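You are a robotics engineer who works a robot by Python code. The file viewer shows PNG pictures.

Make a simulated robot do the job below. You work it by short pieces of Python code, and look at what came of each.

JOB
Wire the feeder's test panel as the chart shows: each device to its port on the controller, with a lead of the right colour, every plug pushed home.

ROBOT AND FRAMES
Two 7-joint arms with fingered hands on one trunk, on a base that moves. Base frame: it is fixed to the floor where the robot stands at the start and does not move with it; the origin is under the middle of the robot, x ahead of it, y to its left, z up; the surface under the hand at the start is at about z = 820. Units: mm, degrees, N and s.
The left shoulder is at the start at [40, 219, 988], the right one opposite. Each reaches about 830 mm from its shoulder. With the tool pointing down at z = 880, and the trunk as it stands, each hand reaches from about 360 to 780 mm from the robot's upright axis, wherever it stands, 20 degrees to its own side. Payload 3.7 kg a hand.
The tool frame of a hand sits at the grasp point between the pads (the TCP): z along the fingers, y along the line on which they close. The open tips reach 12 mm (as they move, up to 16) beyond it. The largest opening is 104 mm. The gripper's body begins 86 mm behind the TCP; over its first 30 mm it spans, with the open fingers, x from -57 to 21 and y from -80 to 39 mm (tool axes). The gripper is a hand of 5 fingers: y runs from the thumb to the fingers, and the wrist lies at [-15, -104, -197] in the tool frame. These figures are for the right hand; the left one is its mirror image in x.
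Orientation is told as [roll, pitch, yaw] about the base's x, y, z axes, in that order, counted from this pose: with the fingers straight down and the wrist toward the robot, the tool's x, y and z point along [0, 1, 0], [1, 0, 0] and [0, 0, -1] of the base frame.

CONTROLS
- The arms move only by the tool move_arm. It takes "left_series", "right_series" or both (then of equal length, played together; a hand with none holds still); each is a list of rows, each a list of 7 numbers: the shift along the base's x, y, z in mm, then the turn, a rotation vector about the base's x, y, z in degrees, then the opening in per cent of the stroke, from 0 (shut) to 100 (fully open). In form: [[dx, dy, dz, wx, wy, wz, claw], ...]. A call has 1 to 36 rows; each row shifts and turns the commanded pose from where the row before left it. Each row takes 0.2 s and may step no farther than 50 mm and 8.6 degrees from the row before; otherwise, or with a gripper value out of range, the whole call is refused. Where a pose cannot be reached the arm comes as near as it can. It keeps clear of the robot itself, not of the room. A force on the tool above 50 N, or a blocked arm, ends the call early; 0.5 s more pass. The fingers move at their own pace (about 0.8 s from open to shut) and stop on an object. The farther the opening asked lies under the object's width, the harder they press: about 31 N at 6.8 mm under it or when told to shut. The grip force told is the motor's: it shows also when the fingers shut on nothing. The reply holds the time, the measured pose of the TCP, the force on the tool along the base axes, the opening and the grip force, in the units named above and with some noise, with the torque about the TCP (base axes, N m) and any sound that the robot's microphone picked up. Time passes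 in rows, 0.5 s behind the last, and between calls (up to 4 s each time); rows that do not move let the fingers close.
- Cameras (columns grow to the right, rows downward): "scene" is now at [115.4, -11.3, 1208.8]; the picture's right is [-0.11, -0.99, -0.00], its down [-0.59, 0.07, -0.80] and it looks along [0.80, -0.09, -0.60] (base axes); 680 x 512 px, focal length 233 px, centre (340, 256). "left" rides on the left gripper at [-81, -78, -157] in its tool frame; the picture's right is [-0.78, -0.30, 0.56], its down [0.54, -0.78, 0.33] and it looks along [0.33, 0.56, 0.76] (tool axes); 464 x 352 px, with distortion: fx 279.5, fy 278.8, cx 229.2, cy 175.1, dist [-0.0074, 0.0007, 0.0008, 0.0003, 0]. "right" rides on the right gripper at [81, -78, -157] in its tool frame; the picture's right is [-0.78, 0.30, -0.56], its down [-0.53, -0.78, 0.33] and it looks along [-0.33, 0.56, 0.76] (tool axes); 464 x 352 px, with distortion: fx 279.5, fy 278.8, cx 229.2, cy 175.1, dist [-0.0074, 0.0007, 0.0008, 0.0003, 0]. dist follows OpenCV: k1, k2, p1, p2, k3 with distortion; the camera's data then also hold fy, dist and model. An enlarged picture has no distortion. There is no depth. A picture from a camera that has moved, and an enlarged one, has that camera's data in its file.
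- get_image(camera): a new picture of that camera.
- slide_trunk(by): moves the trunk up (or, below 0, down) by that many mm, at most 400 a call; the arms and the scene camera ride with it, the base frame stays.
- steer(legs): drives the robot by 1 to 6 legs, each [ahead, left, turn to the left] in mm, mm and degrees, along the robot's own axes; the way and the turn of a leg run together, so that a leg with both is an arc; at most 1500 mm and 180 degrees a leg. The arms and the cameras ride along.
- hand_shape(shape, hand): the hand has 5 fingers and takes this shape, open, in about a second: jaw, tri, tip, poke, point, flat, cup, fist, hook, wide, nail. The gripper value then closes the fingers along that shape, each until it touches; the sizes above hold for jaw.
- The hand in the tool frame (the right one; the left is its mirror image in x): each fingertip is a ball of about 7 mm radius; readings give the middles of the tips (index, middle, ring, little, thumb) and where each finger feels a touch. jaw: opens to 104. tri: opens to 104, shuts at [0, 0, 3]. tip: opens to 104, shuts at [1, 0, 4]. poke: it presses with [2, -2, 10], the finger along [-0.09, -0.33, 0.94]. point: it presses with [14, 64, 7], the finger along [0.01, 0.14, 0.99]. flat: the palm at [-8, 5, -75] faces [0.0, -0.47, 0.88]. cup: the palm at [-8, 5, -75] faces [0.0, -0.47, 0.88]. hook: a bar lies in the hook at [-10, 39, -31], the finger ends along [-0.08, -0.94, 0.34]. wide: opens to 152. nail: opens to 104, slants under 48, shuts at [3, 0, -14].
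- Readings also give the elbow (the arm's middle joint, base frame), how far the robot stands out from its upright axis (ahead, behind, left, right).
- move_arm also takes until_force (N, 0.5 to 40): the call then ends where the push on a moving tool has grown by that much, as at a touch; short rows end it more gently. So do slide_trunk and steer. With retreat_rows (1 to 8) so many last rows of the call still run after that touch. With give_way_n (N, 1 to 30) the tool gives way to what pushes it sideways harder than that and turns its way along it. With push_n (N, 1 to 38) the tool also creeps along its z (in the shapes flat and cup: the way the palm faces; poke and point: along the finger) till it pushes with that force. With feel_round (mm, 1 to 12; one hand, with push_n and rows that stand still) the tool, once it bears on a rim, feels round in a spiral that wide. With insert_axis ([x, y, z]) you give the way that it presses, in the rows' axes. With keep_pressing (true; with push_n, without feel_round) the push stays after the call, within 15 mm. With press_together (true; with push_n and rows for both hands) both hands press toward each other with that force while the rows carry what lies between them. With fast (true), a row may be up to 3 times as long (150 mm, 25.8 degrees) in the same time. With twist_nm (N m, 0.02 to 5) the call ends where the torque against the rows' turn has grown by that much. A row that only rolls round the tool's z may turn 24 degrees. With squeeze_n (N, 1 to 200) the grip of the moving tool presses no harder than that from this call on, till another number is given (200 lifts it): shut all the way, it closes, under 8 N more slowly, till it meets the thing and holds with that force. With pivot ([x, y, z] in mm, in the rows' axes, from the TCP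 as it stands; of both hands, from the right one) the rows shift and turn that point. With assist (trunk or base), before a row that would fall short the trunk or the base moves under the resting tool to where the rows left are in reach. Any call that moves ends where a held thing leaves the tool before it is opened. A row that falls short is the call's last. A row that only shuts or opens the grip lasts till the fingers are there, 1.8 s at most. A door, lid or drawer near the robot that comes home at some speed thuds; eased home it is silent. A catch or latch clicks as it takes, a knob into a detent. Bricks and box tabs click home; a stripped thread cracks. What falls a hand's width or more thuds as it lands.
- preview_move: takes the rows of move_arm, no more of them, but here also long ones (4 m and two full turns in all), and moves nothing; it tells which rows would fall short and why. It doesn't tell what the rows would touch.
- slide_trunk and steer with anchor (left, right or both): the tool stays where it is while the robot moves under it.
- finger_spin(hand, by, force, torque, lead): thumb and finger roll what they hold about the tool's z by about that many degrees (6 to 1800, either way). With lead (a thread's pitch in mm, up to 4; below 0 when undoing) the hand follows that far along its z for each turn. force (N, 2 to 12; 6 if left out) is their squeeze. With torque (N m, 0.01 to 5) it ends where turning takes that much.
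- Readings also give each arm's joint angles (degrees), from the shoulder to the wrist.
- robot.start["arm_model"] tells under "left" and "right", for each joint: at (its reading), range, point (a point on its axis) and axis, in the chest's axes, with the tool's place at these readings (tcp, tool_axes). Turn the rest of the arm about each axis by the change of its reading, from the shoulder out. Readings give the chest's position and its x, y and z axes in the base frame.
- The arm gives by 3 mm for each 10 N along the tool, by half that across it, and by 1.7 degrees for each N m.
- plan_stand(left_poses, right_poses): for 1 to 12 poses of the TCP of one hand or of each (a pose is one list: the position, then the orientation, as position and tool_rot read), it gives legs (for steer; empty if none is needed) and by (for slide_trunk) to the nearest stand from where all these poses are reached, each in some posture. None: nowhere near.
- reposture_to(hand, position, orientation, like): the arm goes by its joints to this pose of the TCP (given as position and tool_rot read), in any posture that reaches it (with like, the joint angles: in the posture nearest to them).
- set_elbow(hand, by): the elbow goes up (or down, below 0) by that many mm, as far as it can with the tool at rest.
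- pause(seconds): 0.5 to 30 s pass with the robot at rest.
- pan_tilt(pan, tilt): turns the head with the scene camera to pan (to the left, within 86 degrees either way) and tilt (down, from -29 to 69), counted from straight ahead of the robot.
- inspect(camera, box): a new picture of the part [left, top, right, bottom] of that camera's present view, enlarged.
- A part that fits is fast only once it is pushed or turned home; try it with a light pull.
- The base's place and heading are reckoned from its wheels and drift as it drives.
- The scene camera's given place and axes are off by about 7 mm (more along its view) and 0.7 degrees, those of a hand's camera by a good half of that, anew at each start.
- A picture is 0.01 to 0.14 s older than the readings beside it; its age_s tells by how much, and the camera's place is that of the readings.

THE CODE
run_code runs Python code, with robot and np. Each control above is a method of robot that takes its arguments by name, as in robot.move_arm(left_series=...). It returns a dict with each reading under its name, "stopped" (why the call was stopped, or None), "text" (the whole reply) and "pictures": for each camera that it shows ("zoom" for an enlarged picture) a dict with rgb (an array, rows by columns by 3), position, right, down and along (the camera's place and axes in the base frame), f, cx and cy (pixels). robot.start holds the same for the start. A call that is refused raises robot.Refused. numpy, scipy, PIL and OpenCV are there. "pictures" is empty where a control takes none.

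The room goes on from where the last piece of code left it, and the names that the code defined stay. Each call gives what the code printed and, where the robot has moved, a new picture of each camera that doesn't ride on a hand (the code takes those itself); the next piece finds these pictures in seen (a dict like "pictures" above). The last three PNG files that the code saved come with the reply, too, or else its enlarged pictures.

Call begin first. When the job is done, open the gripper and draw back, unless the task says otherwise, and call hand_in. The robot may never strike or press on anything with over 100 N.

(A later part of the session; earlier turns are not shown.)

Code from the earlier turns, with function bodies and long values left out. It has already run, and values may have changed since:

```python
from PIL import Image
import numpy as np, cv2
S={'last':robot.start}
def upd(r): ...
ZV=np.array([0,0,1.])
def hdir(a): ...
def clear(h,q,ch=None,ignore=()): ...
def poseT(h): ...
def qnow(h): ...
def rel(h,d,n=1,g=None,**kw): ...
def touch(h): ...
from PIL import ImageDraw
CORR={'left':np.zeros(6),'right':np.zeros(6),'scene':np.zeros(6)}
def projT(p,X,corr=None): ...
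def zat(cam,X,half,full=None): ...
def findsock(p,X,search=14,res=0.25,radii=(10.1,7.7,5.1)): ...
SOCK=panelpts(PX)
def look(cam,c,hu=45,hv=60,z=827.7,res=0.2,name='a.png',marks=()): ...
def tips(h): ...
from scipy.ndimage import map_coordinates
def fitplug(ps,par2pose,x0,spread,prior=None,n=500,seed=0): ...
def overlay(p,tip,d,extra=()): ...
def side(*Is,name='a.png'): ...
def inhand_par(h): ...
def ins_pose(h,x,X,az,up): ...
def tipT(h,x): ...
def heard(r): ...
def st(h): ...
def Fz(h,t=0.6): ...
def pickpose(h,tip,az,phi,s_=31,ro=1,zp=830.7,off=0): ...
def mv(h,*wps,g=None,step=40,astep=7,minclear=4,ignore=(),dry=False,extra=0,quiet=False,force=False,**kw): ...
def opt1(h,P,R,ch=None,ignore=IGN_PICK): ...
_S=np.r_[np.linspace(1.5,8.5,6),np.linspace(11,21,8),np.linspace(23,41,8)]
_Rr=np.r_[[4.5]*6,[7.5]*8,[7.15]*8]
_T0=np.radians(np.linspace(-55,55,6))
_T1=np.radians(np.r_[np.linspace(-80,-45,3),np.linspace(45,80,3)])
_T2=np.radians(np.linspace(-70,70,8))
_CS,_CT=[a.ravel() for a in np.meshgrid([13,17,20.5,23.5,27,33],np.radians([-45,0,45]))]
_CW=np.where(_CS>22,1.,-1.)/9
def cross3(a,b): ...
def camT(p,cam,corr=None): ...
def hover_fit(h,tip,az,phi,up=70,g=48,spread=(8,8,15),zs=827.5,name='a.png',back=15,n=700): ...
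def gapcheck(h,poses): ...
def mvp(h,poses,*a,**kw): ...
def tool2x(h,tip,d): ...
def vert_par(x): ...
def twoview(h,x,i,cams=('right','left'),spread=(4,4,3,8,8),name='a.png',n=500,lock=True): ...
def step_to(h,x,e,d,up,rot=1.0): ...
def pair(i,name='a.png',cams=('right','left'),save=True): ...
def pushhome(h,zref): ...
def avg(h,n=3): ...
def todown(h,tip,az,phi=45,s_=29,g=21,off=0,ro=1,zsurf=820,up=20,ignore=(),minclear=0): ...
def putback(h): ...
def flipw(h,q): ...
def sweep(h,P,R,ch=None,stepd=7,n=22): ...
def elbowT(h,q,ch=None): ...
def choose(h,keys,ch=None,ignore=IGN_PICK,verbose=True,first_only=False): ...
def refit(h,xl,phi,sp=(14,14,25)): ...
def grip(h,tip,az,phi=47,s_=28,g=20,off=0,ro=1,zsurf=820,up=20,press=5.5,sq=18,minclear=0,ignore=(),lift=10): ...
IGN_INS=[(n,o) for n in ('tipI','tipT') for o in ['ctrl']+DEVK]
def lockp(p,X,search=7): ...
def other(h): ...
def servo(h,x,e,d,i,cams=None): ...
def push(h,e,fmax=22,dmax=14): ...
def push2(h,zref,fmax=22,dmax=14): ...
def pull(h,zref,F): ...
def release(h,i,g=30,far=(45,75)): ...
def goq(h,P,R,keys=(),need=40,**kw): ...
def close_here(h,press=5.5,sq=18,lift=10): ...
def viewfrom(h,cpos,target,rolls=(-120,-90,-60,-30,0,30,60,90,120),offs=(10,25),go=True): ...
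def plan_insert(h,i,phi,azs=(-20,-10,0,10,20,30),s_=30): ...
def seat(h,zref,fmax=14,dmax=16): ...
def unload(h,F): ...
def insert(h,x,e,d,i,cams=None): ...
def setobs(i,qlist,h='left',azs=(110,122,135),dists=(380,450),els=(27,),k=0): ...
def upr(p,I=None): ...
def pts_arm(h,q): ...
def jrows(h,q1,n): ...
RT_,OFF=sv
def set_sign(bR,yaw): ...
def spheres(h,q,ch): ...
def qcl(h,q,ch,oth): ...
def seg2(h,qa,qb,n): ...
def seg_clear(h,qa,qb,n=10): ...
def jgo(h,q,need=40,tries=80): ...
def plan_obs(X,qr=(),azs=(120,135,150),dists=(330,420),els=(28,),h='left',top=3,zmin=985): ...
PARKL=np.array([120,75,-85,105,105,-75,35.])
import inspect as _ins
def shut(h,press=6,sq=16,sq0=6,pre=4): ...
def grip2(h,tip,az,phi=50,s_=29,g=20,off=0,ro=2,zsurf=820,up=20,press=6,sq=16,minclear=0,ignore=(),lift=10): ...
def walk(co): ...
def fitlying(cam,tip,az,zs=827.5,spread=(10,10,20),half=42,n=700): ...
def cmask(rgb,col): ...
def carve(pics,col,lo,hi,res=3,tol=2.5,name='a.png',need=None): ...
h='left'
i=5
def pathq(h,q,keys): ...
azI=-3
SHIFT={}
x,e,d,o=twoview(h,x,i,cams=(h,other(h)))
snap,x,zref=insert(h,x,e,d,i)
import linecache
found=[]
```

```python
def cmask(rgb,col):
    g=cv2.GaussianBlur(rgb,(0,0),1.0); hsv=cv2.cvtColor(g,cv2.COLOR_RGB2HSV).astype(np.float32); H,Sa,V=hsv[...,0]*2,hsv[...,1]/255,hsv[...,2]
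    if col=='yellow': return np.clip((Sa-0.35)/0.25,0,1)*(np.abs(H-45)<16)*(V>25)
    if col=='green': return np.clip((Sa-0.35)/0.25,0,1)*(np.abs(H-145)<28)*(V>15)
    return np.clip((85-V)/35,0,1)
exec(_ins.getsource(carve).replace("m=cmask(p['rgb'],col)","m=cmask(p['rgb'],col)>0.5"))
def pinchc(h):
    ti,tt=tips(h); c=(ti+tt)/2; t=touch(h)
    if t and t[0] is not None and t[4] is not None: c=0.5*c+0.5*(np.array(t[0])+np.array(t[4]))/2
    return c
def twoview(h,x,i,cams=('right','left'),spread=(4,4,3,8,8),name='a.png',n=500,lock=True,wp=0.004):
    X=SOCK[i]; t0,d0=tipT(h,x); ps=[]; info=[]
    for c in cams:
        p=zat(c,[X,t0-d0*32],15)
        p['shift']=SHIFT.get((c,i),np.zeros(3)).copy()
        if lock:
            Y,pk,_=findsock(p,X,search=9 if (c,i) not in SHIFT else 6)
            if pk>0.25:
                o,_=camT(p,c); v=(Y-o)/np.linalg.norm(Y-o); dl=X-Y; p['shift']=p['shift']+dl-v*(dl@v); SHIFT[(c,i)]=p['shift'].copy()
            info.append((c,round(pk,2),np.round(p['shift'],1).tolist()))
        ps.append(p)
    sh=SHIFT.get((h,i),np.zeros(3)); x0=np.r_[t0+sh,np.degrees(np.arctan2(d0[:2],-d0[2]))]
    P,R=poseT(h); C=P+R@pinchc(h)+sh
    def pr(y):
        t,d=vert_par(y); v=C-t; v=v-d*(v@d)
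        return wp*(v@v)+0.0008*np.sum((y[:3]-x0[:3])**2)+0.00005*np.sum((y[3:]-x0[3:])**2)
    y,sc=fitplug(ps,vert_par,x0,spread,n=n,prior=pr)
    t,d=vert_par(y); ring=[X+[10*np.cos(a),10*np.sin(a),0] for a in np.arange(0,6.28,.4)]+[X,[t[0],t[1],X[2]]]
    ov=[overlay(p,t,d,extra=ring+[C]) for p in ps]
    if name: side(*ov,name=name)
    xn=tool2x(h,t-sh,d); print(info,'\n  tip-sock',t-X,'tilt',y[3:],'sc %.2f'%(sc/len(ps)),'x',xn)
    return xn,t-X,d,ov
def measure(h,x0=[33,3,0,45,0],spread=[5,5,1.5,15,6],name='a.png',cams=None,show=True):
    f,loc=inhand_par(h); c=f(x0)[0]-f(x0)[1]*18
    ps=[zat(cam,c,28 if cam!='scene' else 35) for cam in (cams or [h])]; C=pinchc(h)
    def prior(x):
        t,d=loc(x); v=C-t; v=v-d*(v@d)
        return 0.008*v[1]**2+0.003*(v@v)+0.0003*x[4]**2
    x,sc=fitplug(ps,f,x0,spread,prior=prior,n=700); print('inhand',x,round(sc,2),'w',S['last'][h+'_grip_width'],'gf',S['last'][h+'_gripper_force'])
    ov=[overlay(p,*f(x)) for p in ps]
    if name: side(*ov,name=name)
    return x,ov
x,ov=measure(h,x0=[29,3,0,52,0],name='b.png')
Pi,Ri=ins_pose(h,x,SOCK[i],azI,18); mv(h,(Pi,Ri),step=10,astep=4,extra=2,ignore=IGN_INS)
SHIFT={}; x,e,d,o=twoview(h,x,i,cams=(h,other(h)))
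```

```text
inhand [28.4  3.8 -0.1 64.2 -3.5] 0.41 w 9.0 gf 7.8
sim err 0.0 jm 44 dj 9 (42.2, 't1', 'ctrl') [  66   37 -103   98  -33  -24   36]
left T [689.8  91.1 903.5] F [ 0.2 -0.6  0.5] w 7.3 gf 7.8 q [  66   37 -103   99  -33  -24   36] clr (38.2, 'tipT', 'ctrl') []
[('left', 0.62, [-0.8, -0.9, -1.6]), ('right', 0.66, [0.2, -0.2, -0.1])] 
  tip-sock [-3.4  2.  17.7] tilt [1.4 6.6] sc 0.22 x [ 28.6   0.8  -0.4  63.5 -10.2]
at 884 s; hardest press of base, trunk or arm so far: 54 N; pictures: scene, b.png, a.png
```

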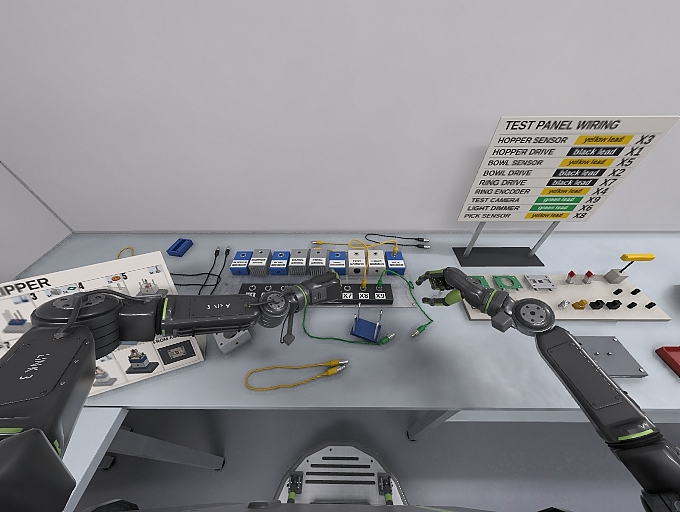

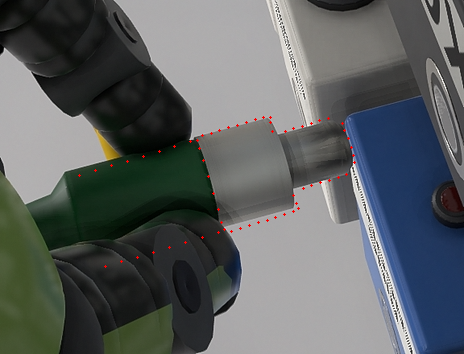

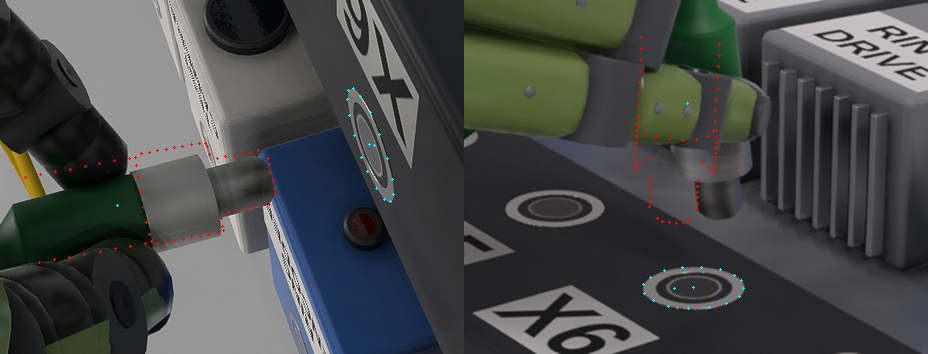

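```python
print(_S,_Rr,_CS,_CT,_CW)
def twoview(h,x,i,cams=('right','left'),spread=(4,4,3,8,8),name='a.png',n=500,lock=True,wp=0.0012,deep=None,X=None):
    X=SOCK[i] if X is None else X; t0,d0=tipT(h,x); ps=[]; info=[]
    if deep is None: deep=2.6*spread[0]
    for c in cams:
        p=zat(c,[X,t0-d0*40],15)
        p['shift']=SHIFT.get((c,i),np.zeros(3)).copy()
        if lock:
            Y,pk,_=findsock(p,X,search=9 if (c,i) not in SHIFT else 6)
            if pk>0.25:
                o,_=camT(p,c); v=(Y-o)/np.linalg.norm(Y-o); dl=X-Y; p['shift']=p['shift']+dl-v*(dl@v); SHIFT[(c,i)]=p['shift'].copy()
            info.append((c,round(pk,2),np.round(p['shift'],1).tolist()))
        ps.append(p)
    sh=SHIFT.get((h,i),np.zeros(3)); t0=t0+sh; P,R=poseT(h); C=P+R@pinchc(h)+sh
    o,_=camT(ps[0],cams[0]); v=(t0-o)/np.linalg.norm(t0-o); a=np.cross(v,ZV); a/=np.linalg.norm(a); b=np.cross(a,v); B=np.array([v,a,b]).T
    vh=v*[1,1,0]/np.linalg.norm(v[:2]); tl=np.degrees(np.arctan2([d0@vh,d0@a],-d0[2]))
    def par(y):
        d=vh*np.tan(np.radians(y[3]))+a*np.tan(np.radians(y[4]))-ZV; return t0+B@y[:3],d/np.linalg.norm(d)
    y0=np.r_[0,0,0,tl]
    def pr(y):
        t,d=par(y); w=C-t; w=w-d*(w@d); wv=w@vh
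        return wp*(w@w-0.6*wv*wv)+0.0002*y[0]**2+0.0008*(y[1]**2+y[2]**2)+0.00003*np.sum((y[3:]-y0[3:])**2)
    y,sc=fitplug(ps,par,y0,[deep,min(spread[1],2.5),min(spread[2],2),spread[3]*1.7,spread[4]*.7],n=n*3,prior=pr)
    t,d=par(y); ring=[X+[10*np.cos(a_),10*np.sin(a_),0] for a_ in np.arange(0,6.28,.4)]+[X,[t[0],t[1],X[2]]]
    ov=[overlay(p,t,d,extra=ring+[C]) for p in ps]
    if name: side(*ov,name=name)
    xn=tool2x(h,t-sh,d); print(info,'\n  tip-sock',t-X,'tilt',np.degrees(np.arctan2(d[:2],-d[2])),'sc %.2f'%(sc/len(ps)),'x',xn)
    return xn,t-X,d,ov
x,e,d,o=twoview(h,[28.4,3.8,-0.1,58,-3.5],i,cams=(h,other(h)))
```

```text
[ 1.5  2.9  4.3  5.7  7.1  8.5 11.  12.4 13.9 15.3 16.7 18.1 19.6 21.  23.  25.6 28.1 30.7 33.3 35.9 38.4 41. ] [4.5 4.5 4.5 4.5 4.5 4.5 7.5 7.5 7.5 7.5 7.5 7.5 7.5 7.5 7.2 7.2 7.2 7.2 7.2 7.2 7.2 7.2] [13.  17.  20.5 23.5 27.  33.  13.  17.  20.5 23.5 27.  33.  13.  17.  20.5 23.5 27.  33. ] [-0.8 -0.8 -0.8 -0.8 -0.8 -0.8  0.   0.   0.   0.   0.   0.   0.8  0.8  0.8  0.8  0.8  0.8] [-0.1 -0.1 -0.1  0.1  0.1  0.1 -0.1 -0.1 -0.1  0.1  0.1  0.1 -0.1 -0.1 -0.1  0.1  0.1  0.1]
[('left', 0.61, [-0.8, -0.9, -1.6]), ('right', 0.67, [0.2, -0.2, -0.1])] 
  tip-sock [ 4.9 -2.  17.8] tilt [-0.1  1.7] sc 0.36 x [28.3  9.8  0.6 64.7 -5.2]
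at 884 s; hardest press of base, trunk or arm so far: 54 N; pictures: a.png
```

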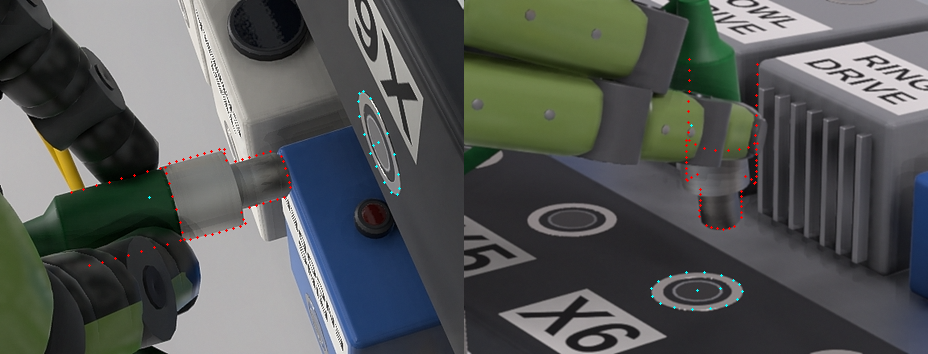

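```python
_S2=np.r_[np.linspace(1.5,8.5,6),np.linspace(11,21,8),np.linspace(23,42,10),45,46.5,50,52.5,55]
_R2=np.r_[np.full(6,4.5),np.full(8,7.5),np.full(10,7.2),6.0,5.0,3.8,3.5,3.2]
_SL=np.r_[np.zeros(24),-0.7,-0.7,-0.12,-0.12,-0.12]
_CP=np.array([(s_,l,w) for s_ in (13,17,20.5) for l,w in ((-4.5,-1),(0,-1),(4.5,-1))]+[(s_,l,w) for s_ in (24,28,33,38,42) for l,w in ((-5.3,1),(0,1),(5.3,1))]+[(s_,l,-1) for s_ in (38,42) for l in (-9.5,9.5)]+[(47,0,1),(51,0,1),(55,0,1),(51,-6,-.5),(51,6,-.5),(55,-5.5,-.5),(55,5.5,-.5)],float)
def plug_model(o,tip,d):
    view=tip-d*20-o; view/=np.linalg.norm(view); n=cross3(d,view); n/=np.linalg.norm(n); b=cross3(n,d); b=-b if b@view>0 else b
    ax=tip-np.outer(_S2,d); pts=[ax+np.outer(_R2,n),ax-np.outer(_R2,n)]; tan=[-d+np.outer(_SL,n),-d-np.outer(_SL,n)]
    front=(d@view)<0
    for s_,r,sd,t in [(0,3.7,-1 if front else 1,_T0),(10,7.4,1 if front else -1,_T1),(22,7.4,1,_T2)]:
        pts.append(tip-d*s_+r*(np.outer(np.cos(t),b*sd)+np.outer(np.sin(t),n))); tan.append(np.outer(-np.sin(t),b*sd)+np.outer(np.cos(t),n))
    rr=np.interp(_CP[:,0],_S2,_R2); dep=np.sqrt(np.maximum(rr**2-_CP[:,1]**2,0))
    return np.vstack(pts),np.vstack(tan),tip-np.outer(_CP[:,0],d)+np.outer(_CP[:,1],n)+np.outer(dep,b)
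def occl(h,p,tip,d,shift=0):
    """weights of model points not hidden by the pinching fingers"""
    o,_=camT(p,p['cam']); P,R=poseT(h); ti,tt=tips(h); E,_,Cp=plug_model(o,tip,d); Q=np.vstack([E,Cp]); w=np.ones(len(Q)); c0=tip-d*28
    for c,dr in ((ti,np.array([0,0.55,-0.83])),(tt,np.array([0,-0.55,-0.83]))):
        for k,r in ((0,7.5),(6,8),(12,8.5),(20,9),(28,9.5),(36,10),(45,11)):
            X=P+R@(c+dr*k)+shift; u=(Q-o)/np.linalg.norm(Q-o,axis=1)[:,None]; t=u@(X-o); dist=np.linalg.norm(o+u*t[:,None]-X,axis=1)
            if np.linalg.norm(X-o)<np.linalg.norm(c0-o): w[dist<r]=0
    p['w']=(w[:len(E)],w[len(E):])
def escore(p,F,tip,d):
    if 'o' not in p or p.get('key')!=(id(RT_),tuple(CORR[p['cam']])): p['o'],p['Rc']=camT(p,p['cam']); p['key']=(id(RT_),tuple(CORR[p['cam']]))
    o,Rc=p['o'],p['Rc']; P,Tn,Cp=plug_model(o,tip,d); n=len(P)
    q=(np.vstack([P,P+0.5*Tn,Cp])-o)@Rc; uv=q[:,:2]/q[:,2:]*p['f']+[p['cx'],p['cy']]
    t=uv[n:2*n]-uv[:n]; th=2*np.arctan2(t[:,1],t[:,0]); co=[uv[:n,1],uv[:n,0]]
    we,wc=p.get('w',(np.ones(n),np.ones(len(Cp)))); wc=wc*_CP[:,2]
    e=-(map_coordinates(F[0],co,order=1)*np.cos(th)+map_coordinates(F[1],co,order=1)*np.sin(th))@we/we.sum()
    return float(e+0.25*(map_coordinates(F[2],[uv[2*n:,1],uv[2*n:,0]],order=1)@wc)/max(wc[wc>0].sum(),6))
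def overlay(p,tip,d,extra=()):
    o,_=camT(p,p['cam']); I=Image.fromarray(p['rgb']); D=ImageDraw.Draw(I); E=plug_model(o,tip,d)[0]; w=p.get('w',(np.ones(len(E)),))[0]
    for u,v in projT(p,E[w>0]): D.ellipse([u-1,v-1,u+1,v+1],fill=(255,0,0))
    for X in extra:
        u,v=projT(p,X); D.ellipse([u-1,v-1,u+1,v+1],fill=(0,255,255))
    return I
src=_ins.getsource(twoview).replace("    y0=np.r_[0,0,0,tl]\n","    y0=np.r_[0,0,0,tl]\n    for p in ps: occl(h,p,t0,d0,sh)\n").replace("t0-d0*40],15","t0-d0*48],13")
exec(src); SRC={'twoview':src}
src=_ins.getsource(measure).replace("    def prior(x):","    for p in ps: occl(h,p,*f(x0))\n    def prior(x):").replace("f(x0)[1]*18","f(x0)[1]*25").replace("28 if cam","32 if cam"); exec(src); SRC['measure']=src
x,e,d,o=twoview(h,[28.4,3.8,-0.1,58,-3.5],i,cams=(h,other(h)))
```

```text
[('left', 0.61, [-0.8, -0.9, -1.6]), ('right', 0.68, [0.2, -0.2, -0.1])] 
  tip-sock [ 5.  -2.1 17.9] tilt [ 6.3 -1.9] sc 0.51 x [29.1  6.7 -0.8 58.1 -2.1]
at 884 s; hardest press of base, trunk or arm so far: 54 N; pictures: a.png
```

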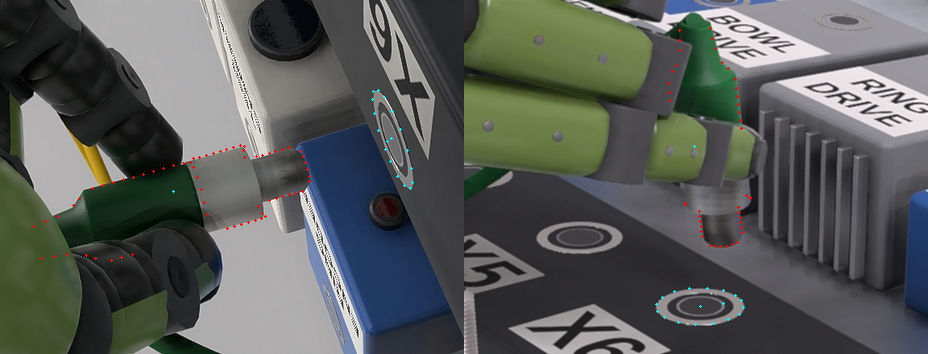

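```python
snap,x,zref=insert(h,x,e,d,i); print(snap)
```

```text
[('left', 0.59, [-0.0, 0.8, -1.7]), ('right', 0.58, [-0.0, 0.1, 0.1])] 
  tip-sock [0.6 0.7 5.3] tilt [-0.9  0.3] sc 0.46 x [27.6  5.2  0.4 58.6 -2. ]
[('left', 0.41, [0.2, 0.6, -0.8]), ('right', 0.52, [-0.0, 0.1, 0.1])] 
  tip-sock [-0.6  0.1  2.7] tilt [-0.5  0.2] sc 0.42 x [29.4  4.6  1.5 58.5 -2. ]
  enter depth 4.9 [] w 6.4
  push depth 6.3 F [-0.9 -0.4  2.1] [] w 3.0 18.0 
  push depth 7.3 F [-0.2 -0.   5. ] [] w 3.4 16.3 
  push depth 6.3 F [-1.5 -1.6  7.6] [] w 3.4 16.9 
  push depth 6.8 F [-1.4 -1.9 10.1] [] w 3.4 16.7 
  push depth 9.1 F [-1.3 -1.6 11.4] [] w 3.4 17.0 
  push depth 9.1 F [-0.5 -1.1 14.3] [] w 3.4 17.3 
  push depth 11.7 F [-1.8  0.5 13.9] [] w 3.4 17.1 
  push depth 12.2 F [-1.5  1.7 15.2] [] w 3.4 16.9 
  push depth 14.3 F [-2.1  1.2 16.6] [] w 3.6 17.3 
False
at 897 s; hardest press of base, trunk or arm so far: 54 N; pictures: scene, a.png, b.png
```

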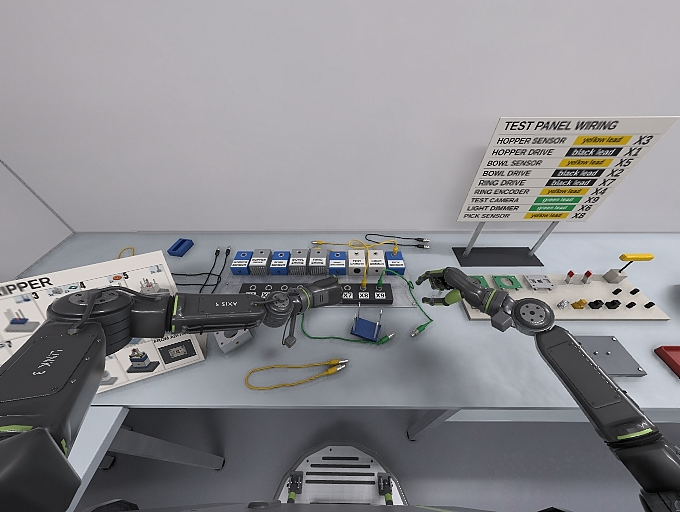

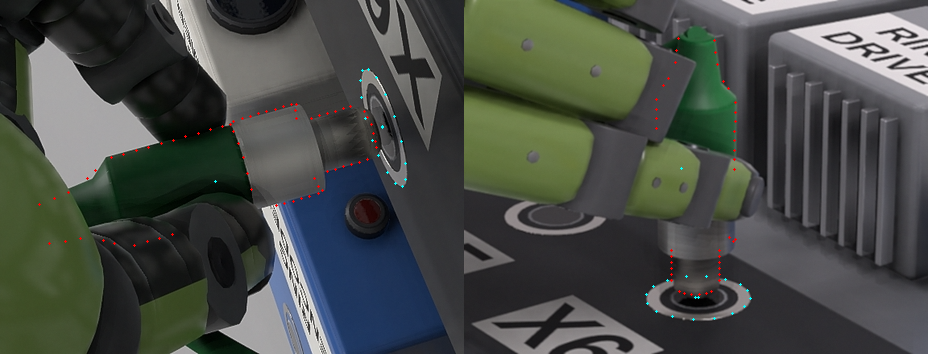

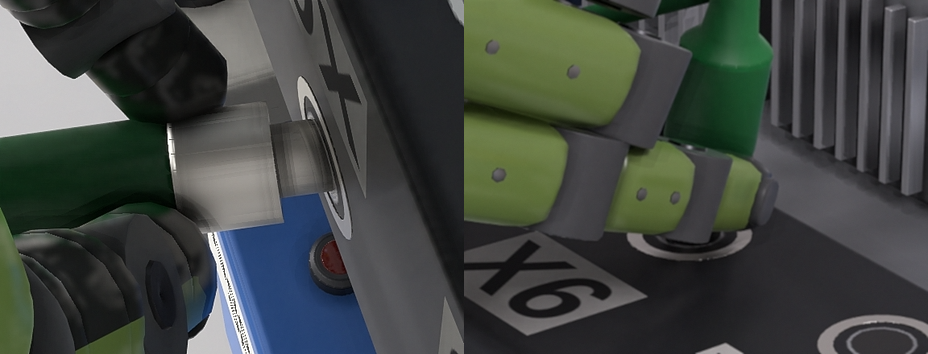

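```python
r=rel(h,[-3.5,0.5,2.5],n=3); print('depth',zref-poseT(h)[0][2],Fz(h,.5),heard(r),heard(S['last']),avg(h,1))
pair(i,cams=(h,other(h)))
pass
```

```text
depth 13.121292101164272 [ 0.4 -0.4 11.1] [] [] w 3.4 gf 17.2 tips [[-0.1, 10.6, 4.9], [9.5, -9.1, 2.2]] touch [[-0.5, 8.2, 5.2], [8.1, -5.4, 1.6]]
at 899 s; hardest press of base, trunk or arm so far: 54 N; pictures: scene, a.png
```

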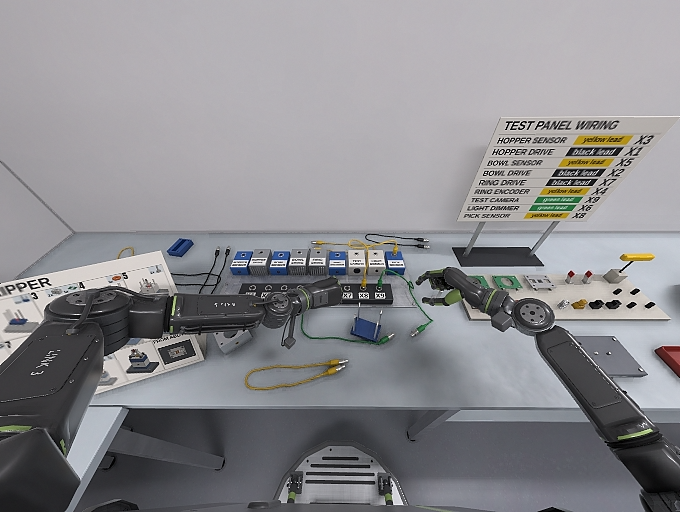

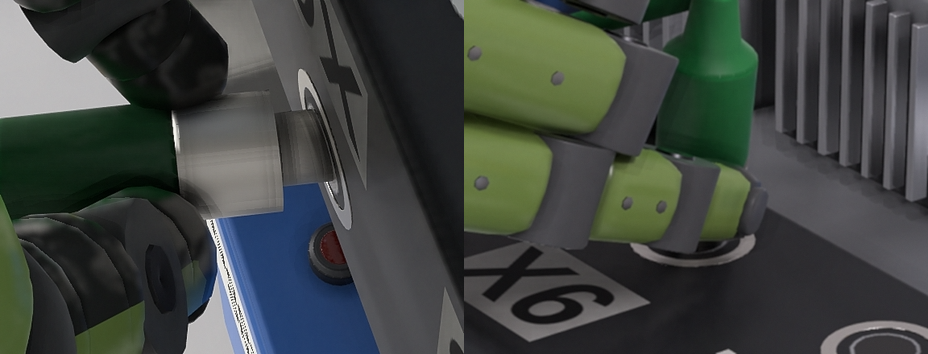

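```python
r=rel(h,[-1.5,1,4],n=2,g=0,squeeze_n=3); r=rel(h,[0,0,0],n=3,g=0); print('depth %.1f'%(zref-poseT(h)[0][2]),Fz(h,.5),avg(h,1))
r=rel(h,[0,0,4],n=3,g=0); print('depth %.1f'%(zref-poseT(h)[0][2]),Fz(h,.5),avg(h,1))
ims=pair(i,cams=(h,other(h)))
```

```text
depth 17.3 [-2.4 -0.1 -0.6] w 3.6 gf 2.6 tips [[-2.1, 6.2, 3.0], [0.2, -5.2, 2.4]] touch None
depth 12.4 [-2.8  0.3 -0.1] w 0.2 gf 3.0 tips [[-0.2, 6.2, 3.4], [-1.3, -6.3, 3.2]] touch [[-0.2, 2.1, 7.2], [0.7, -1.9, 7.4]]
at 904 s; hardest press of base, trunk or arm so far: 54 N; pictures: scene, a.png
```

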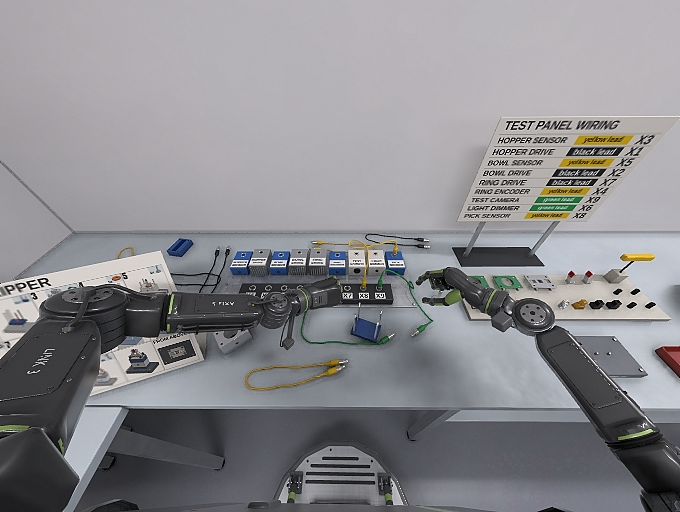

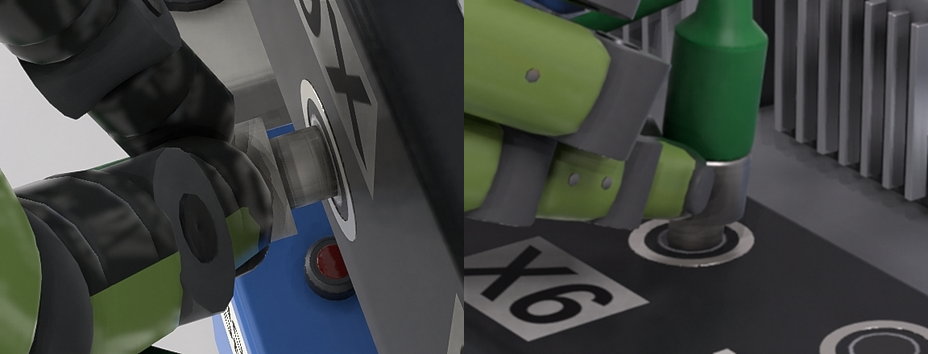

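```python
rel(h,[-4,0,0],n=2); rel(h,[0,0,0],g=26,squeeze_n=18); Pa,Ra=poseT(h); print(Pa)
rel(h,[0,0,SOCK[i][2]+28-Pa[2]],n=3); r=rel(h,[0,0,0],n=2)
def fitstand(i,cams,dep=5,name='a.png',h=None):
    X=SOCK[i]; ps=[]
    for c in cams:
        p=zat(c,[X,X+ZV*45],14); p['shift']=SHIFT.get((c,i),np.zeros(3)).copy(); ps.append(p)
    def par(y):
        d=np.array([np.tan(np.radians(y[3])),np.tan(np.radians(y[4])),-1]); d/=np.linalg.norm(d); return X+[y[0],y[1],0]+d*y[2],d
    for p in ps:
        o,_=camT(p,p['cam']); E,_,Cp=plug_model(o,*par([0,0,dep,0,0])); 
        if h: occl(h,p,*par([0,0,dep,0,0]),SHIFT.get((h,i),np.zeros(3)))
        else: p['w']=(np.ones(len(E)),np.ones(len(Cp)))
        p['w'][0][E[:,2]<X[2]+0.5]=0
    y,sc=fitplug(ps,par,[0,0,dep,0,0],[1,1,4,10,10],n=900,prior=lambda y:0.01*(y[0]**2+y[1]**2))
    ov=[overlay(p,*par(y)) for p in ps]
    if name: side(*ov,name=name)
    print('standing',y,round(sc/len(ps),2)); return y,par(y)
y,(t,d)=fitstand(i,('left','right'),h=h); print(poseT(h)[0],SHIFT)
```

```text
[678.5  95.8 874. ]
standing [ 0.3  1.2  3.5 -5.4  0.2] 0.63
[679.3  94.6 882.9] {('left', 5): array([ 0.2,  0.6, -0.8]), ('right', 5): array([-0. ,  0.1,  0.1])}
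at 909 s; hardest press of base, trunk or arm so far: 54 N; pictures: scene, a.png
```

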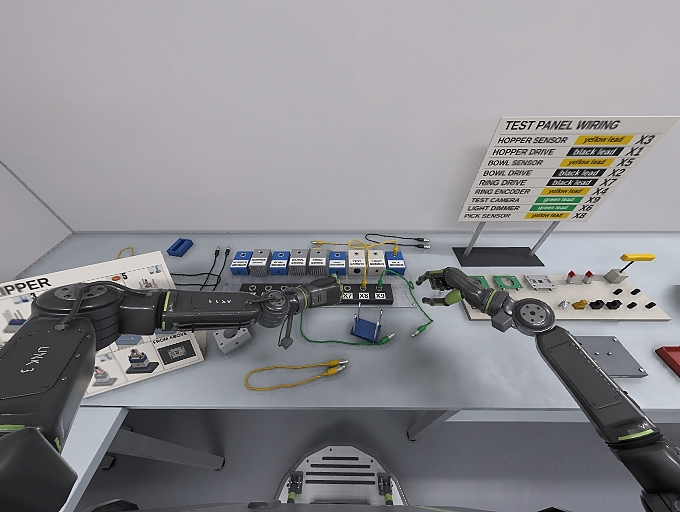

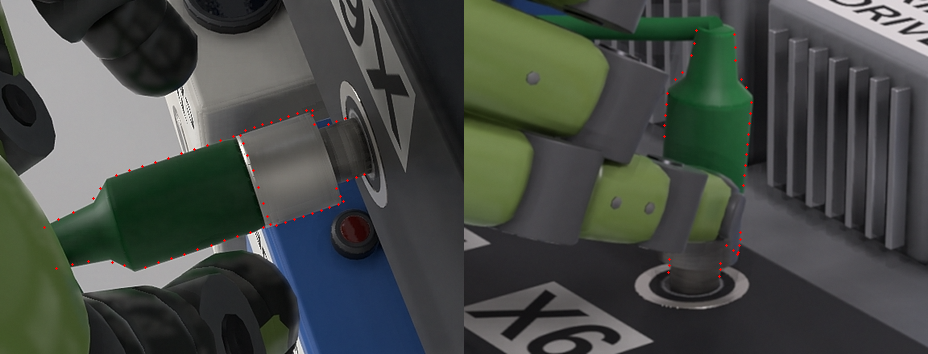

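```python
Pa,Ra=poseT(h); tgt=np.array([693.5,92.3,886.5]); rel(h,tgt-Pa,n=4); rel(h,[0,0,0],n=2); ee=tgt-poseT(h)[0]; rel(h,ee*0.7,n=2)
r=rel(h,[0,0,0],g=0,n=5,squeeze_n=6); w1=r['left_grip_width']; r=rel(h,[0,0,0],g=0,n=3,squeeze_n=18); print(w1,poseT(h)[0],Fz(h,.5),avg(h,1))
y,(t,d)=fitstand(i,('left','right'),h=h)
```

```text
4.5 [692.   92.6 886.2] [ 0.5 -1.6  1. ] w 3.9 gf 18.1 tips [[-2.0, 11.1, 4.4], [-0.2, -12.0, 3.0]] touch [[-1.6, 7.6, 4.9], [-0.3, -7.4, 2.8]]
standing [-0.1  0.9  4.  -8.4  2.8] 0.45
at 915 s; hardest press of base, trunk or arm so far: 54 N; pictures: scene, a.png
```

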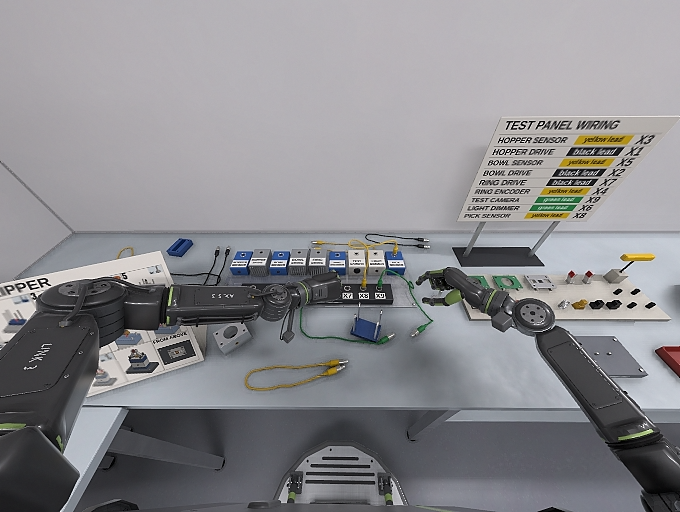

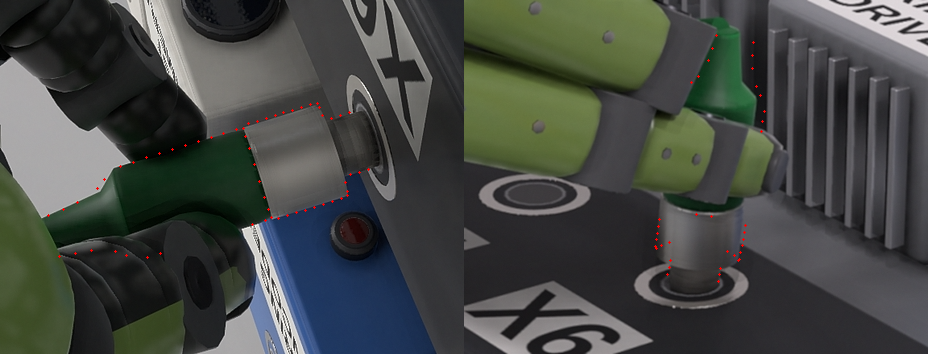

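```python
rel(h,[-3,0,0],n=2); rel(h,[0,0,0],n=2); zref=poseT(h)[0][2]+3.7; print(Fz(h,.5))
snap=push2(h,zref,fmax=17,dmax=15); print(snap,avg(h,1))
y,(t,d)=fitstand(i,('left','right'),h=h,dep=7)
```

```text
[ 1.3 -1.   0.9]
  push depth 3.3 F [ 0.7 -0.   4.3] [] w 4.0 18.0 
  push depth 6.1 F [-0.1 -0.5  6. ] [] w 4.0 18.2 
  push depth 6.2 F [-0.4 -1.6  7.5] [] w 3.7 18.4 
  push depth 6.2 F [ 0.  -1.1  8.9] [] w 3.7 17.5 
  push depth 8.6 F [-0.6 -0.8 11.3] [] w 3.7 18.0 
  push depth 8.3 F [-1.5 -0.4 12.5] [] w 3.7 17.6 
  push depth 9.7 F [-1.2 -0.8 13.9] [] w 3.7 18.0 
  push depth 12.1 F [-1.9  0.3 15.4] [] w 3.7 17.7 
  push depth 12.0 F [-2.4  0.5 16.4] [] w 3.7 18.1 
  push depth 14.1 F [-2.5  1.1 17.7] [] w 3.7 18.3 
False w 3.7 gf 17.7 tips [[-0.9, 11.1, 5.0], [8.2, -10.5, 2.2]] touch [[-0.7, 8.6, 5.0], [7.1, -4.7, 2.1]]
standing [-0.  -0.   5.  -4.4  7.1] 0.56
at 926 s; hardest press of base, trunk or arm so far: 54 N; pictures: scene, a.png
```

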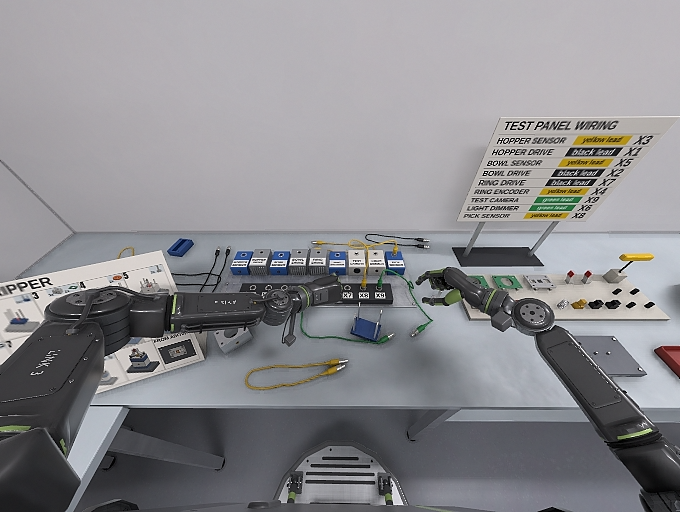

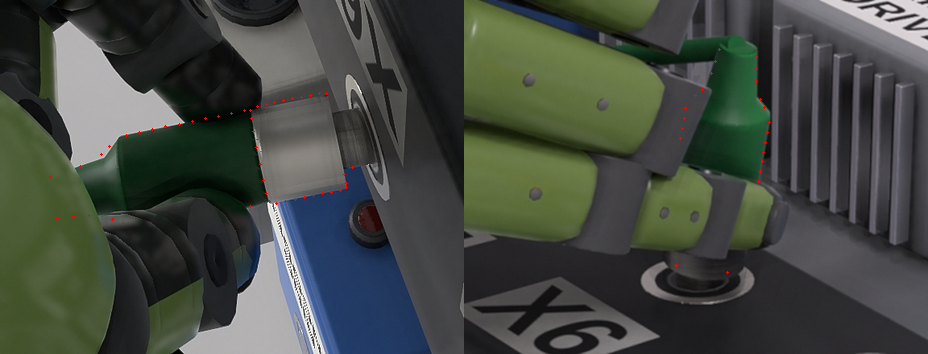

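```python
for k in range(3):
    r=rel(h,[-1.0,1.5,0],n=1); r2=rel(h,[0,0,0],n=2); print('depth %.1f'%(zref-poseT(h)[0][2]),RT_.T@np.array(r2['left_wrist_force']),heard(r),heard(r2))
    if heard(r) or heard(r2): break
print(avg(h,1))
y,(t,d)=fitstand(i,('left','right'),h=h,dep=7)
```

```text
depth 14.3 [-0.8 -1.8 18.4] [] []
depth 14.1 [-0.2 -3.1 16.9] [] []
depth 14.3 [-0.6 -4.4 15.3] [] []
w 3.6 gf 18.0 tips [[-0.9, 12.0, 5.2], [7.2, -8.3, 1.8]] touch [[-0.2, 8.8, 5.5], [7.1, -4.5, 2.0]]
standing [-0.  -1.   6.7 -2.6  7.6] 0.47
at 930 s; hardest press of base, trunk or arm so far: 54 N; pictures: scene, a.png
```

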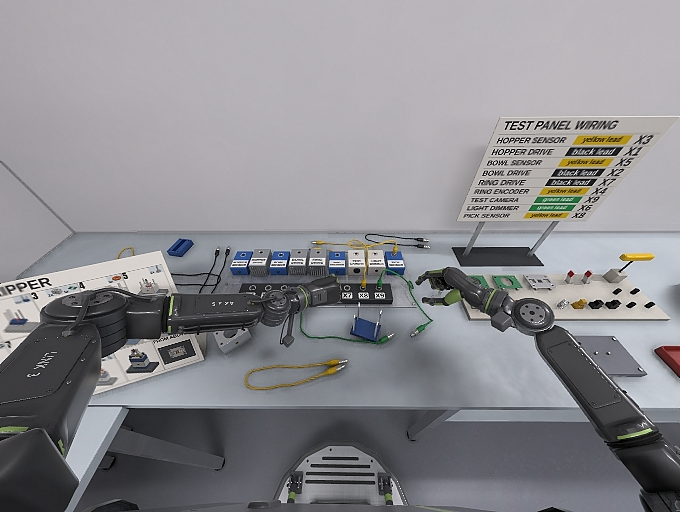

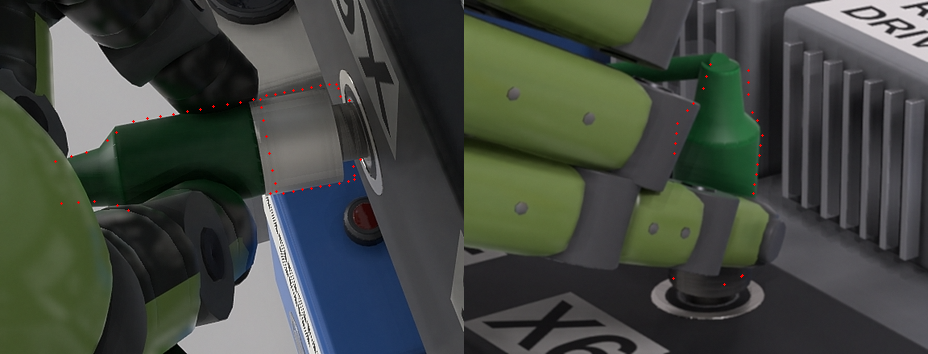

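```python
def rollpush(h,ang,dz,lat=(0,0)):
    """roll about the horizontal approach axis through the pinch; ang>0 lowers the thumb side"""
    P,R=poseT(h); ax=np.cross(ZV,-R[:,1]*[1,1,0]); ax/=np.linalg.norm(ax)   # thumb dir = -y
    rv=RT_@(ax*ang); dp=RT_@np.array([lat[0],lat[1],-dz])
    r=upd(robot.move_arm(**{h+'_series':[[*map(float,dp/2),*map(float,rv/2),0]]*2+[[0]*7]*2}))
    return r
Pa,Ra=poseT(h); ax=np.cross(ZV,-Ra[:,1]*[1,1,0]); print('thumb moves',np.cross(ax,-Ra[:,1]), clear(h,qnow(h),ignore=IGN_INS))
for k in range(3):
    r=rollpush(h,3,0.7); print('depth %.1f'%(zref-poseT(h)[0][2]),RT_.T@np.array(r['left_wrist_force']),heard(r),clear(h,qnow(h),ignore=IGN_INS))
    if heard(r): break
print(avg(h,1))
y,(t,d)=fitstand(i,('left','right'),h=h,dep=7)
```

```text
thumb moves [-0. -0. -1.] (20.9, 't1', 'ctrl')
depth 18.9 [ 1.1 -3.3 10.2] ['heard: snap'] (16.1, 't1', 'ctrl')
w 3.6 gf 18.0 tips [[-0.9, 12.0, 5.2], [6.9, -8.8, 2.0]] touch [[-0.3, 9.5, 5.1], [4.9, -3.6, 2.1]]
standing [ 0.4  0.5 10.5 -4.   5.2] 0.46
at 931 s; hardest press of base, trunk or arm so far: 54 N; pictures: scene, a.png
```

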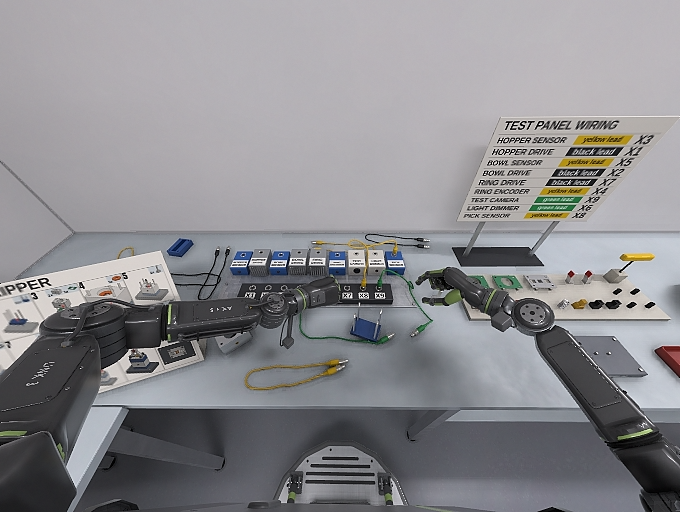

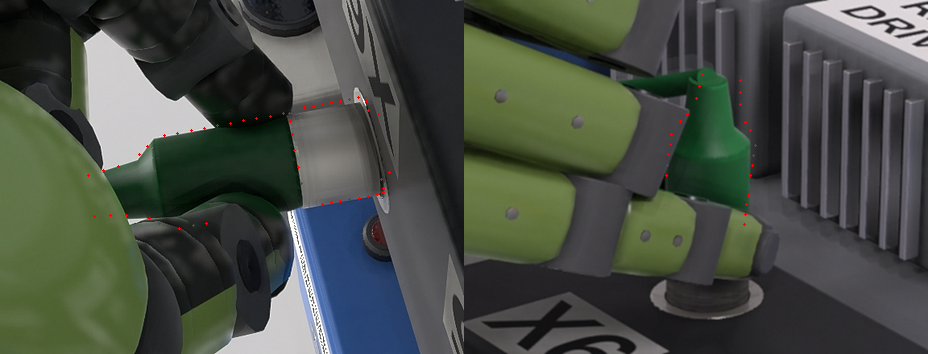

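```python
rel(h,[0,-1.5,0],n=1); pull(h,zref,Fz(h,0.5)); F=seat(h,zref,fmax=12,dmax=20); unload(h,F); release(h,i)
y,_=fitstand(i,('left','right'),dep=10)
```

```text
pull depth 13.7 F [ 3.6 -3.7 -3. ] []
  seat depth 17.1 F [-0.  -2.6 12.1] w 3.8
left T [640.8 100.9 947.2] F [-0.3  0.1 -0.4] w 31.4 gf 0.0 q [  76   43 -108  114  -14  -28   27] clr (54.0, 'tipT', 'plug5') []
standing [ 0.8  0.2 10.5  1.7 -1. ] 0.72
at 949 s; hardest press of base, trunk or arm so far: 54 N; pictures: scene, a.png
```

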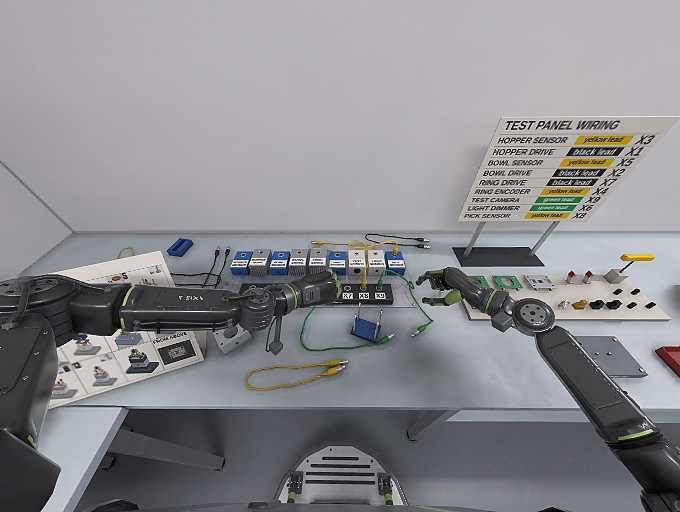

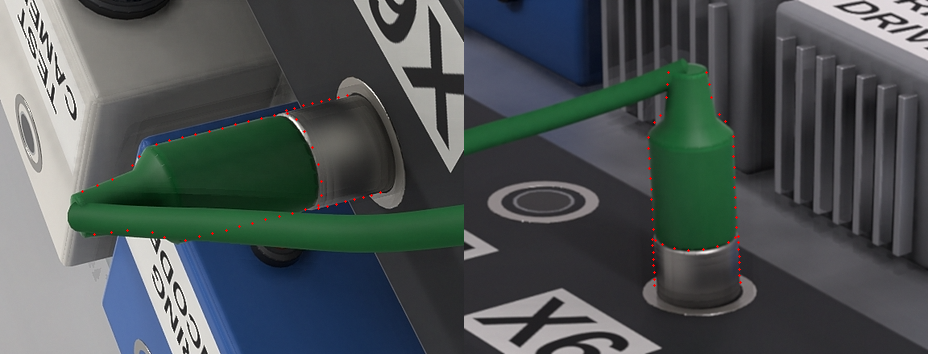

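```python
mv('left',(poseT('left')[0]+[-30,20,90],None),quiet=True,until_force=5); jgo('left',PARKL)
p,im,us,vs=look('scene',[520,20],hu=130,hv=230,res=0.4,name='a.png')
```

```text
left T [ 577.8  355.4 1264. ] F [ 0.  -1.3 -0.6] w 31.2 gf 0.1 q [116  75 -80 105 104 -76  35] clr (204.4, 'tipI', 'sign') []
at 957 s; hardest press of base, trunk or arm so far: 54 N; pictures: scene, a.png
```

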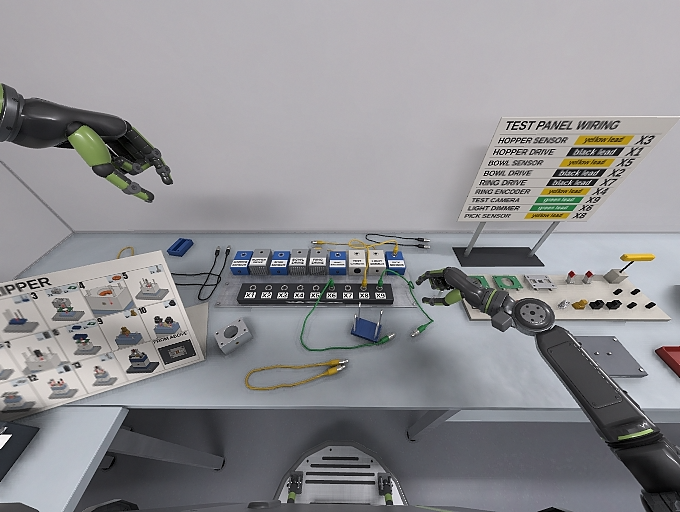

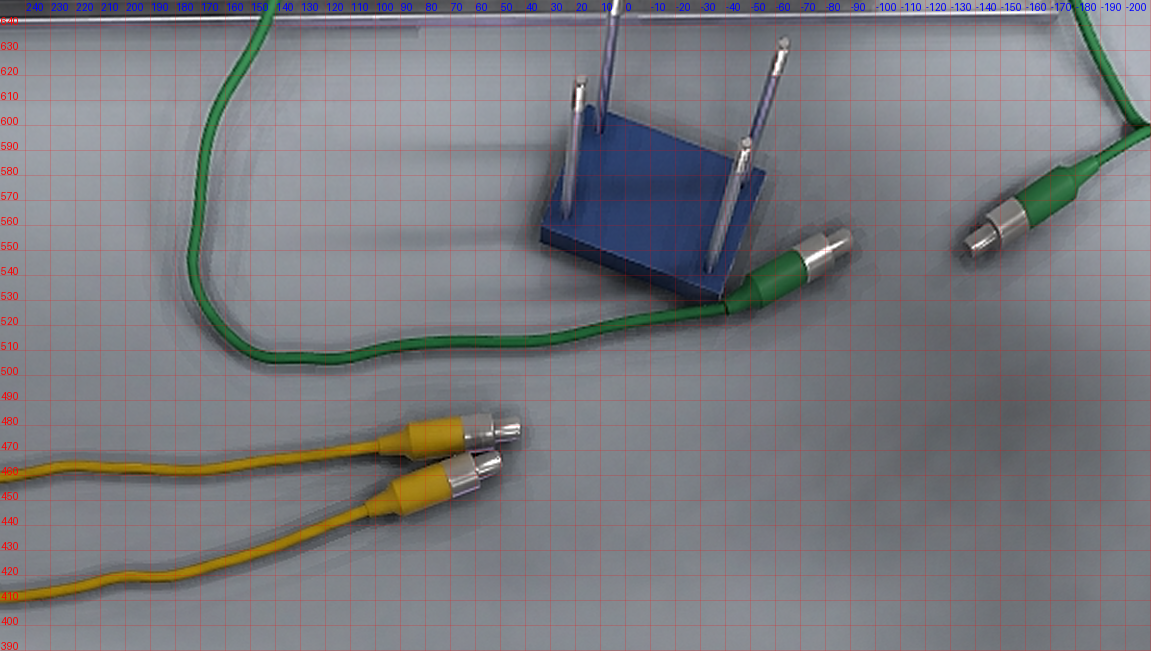

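```python
xB,o1=fitlying('scene',[555,-90],-60)
def ptip(tip,az,s_): # pseudo tip for a pick from the tip side
    return np.array(tip[:2])-hdir(az)[:2]*s_*2
f=lambda o:(o[0][0],o[0][1][5],o[0][1][6],o[0][2]) if o else None
for azf,ph in ((120,50),(120,60),(110,50)):
    pin=xB[:2]-hdir(xB[2])[:2]*27
    print('pick',azf,ph,f(opt1('right',*pickpose('right',pin+hdir(azf)[:2]*27,azf,ph,s_=27))))
for tip,az in (([450,-110],-90),([460,-120],-105),([470,-110],-75),([560,130],-70),([545,190],-70),([470,-60],-90)):
    print(tip,az,'R',f(opt1('right',*pickpose('right',ptip(tip,az,27),az+180,50,s_=27))),'| L',f(opt1('left',*pickpose('left',tip,az,54))))
```

```text
lying [554.7 -88.9 -60.4] 0.71
pick 120 50 (48, -46, -3, (-6.3, 'tipI', 'fixbase'))
pick 120 60 (41, -35, 12, (-6.2, 'tipI', 'fixbase'))
pick 110 50 (42, -35, 14, (-3.1, 'tipI', 'fixbase'))
[450, -110] -90 R (18, -24, 80, (27.0, 'c4', 'table')) | L (33, -64, 85, (31.8, 'c4', 'table'))
[460, -120] -105 R (16, -35, 96, (27.0, 'c4', 'table')) | L (38, -54, 80, (13.9, 'palm', 'post2'))
[470, -110] -75 R (27, -15, 41, (27.0, 'c4', 'table')) | L (28, -74, 100, (26.8, 'i2', 'post2'))
[560, 130] -70 R (48, -36, 63, (-13.7, 'neck', 'post0')) | L (24, -57, 61, (31.7, 'c4', 'table'))
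[545, 190] -70 R (38, -40, 69, (27.0, 'c4', 'table')) | L (22, -54, 54, (3.0, 'edge', 'alu'))
[470, -60] -90 R (19, -34, 77, (18.2, 'i1', 'fixbase')) | L (29, -60, 64, (16.2, 'i2', 'post2'))
at 957 s; hardest press of base, trunk or arm so far: 54 N; pictures: 1801_zoom.png
```

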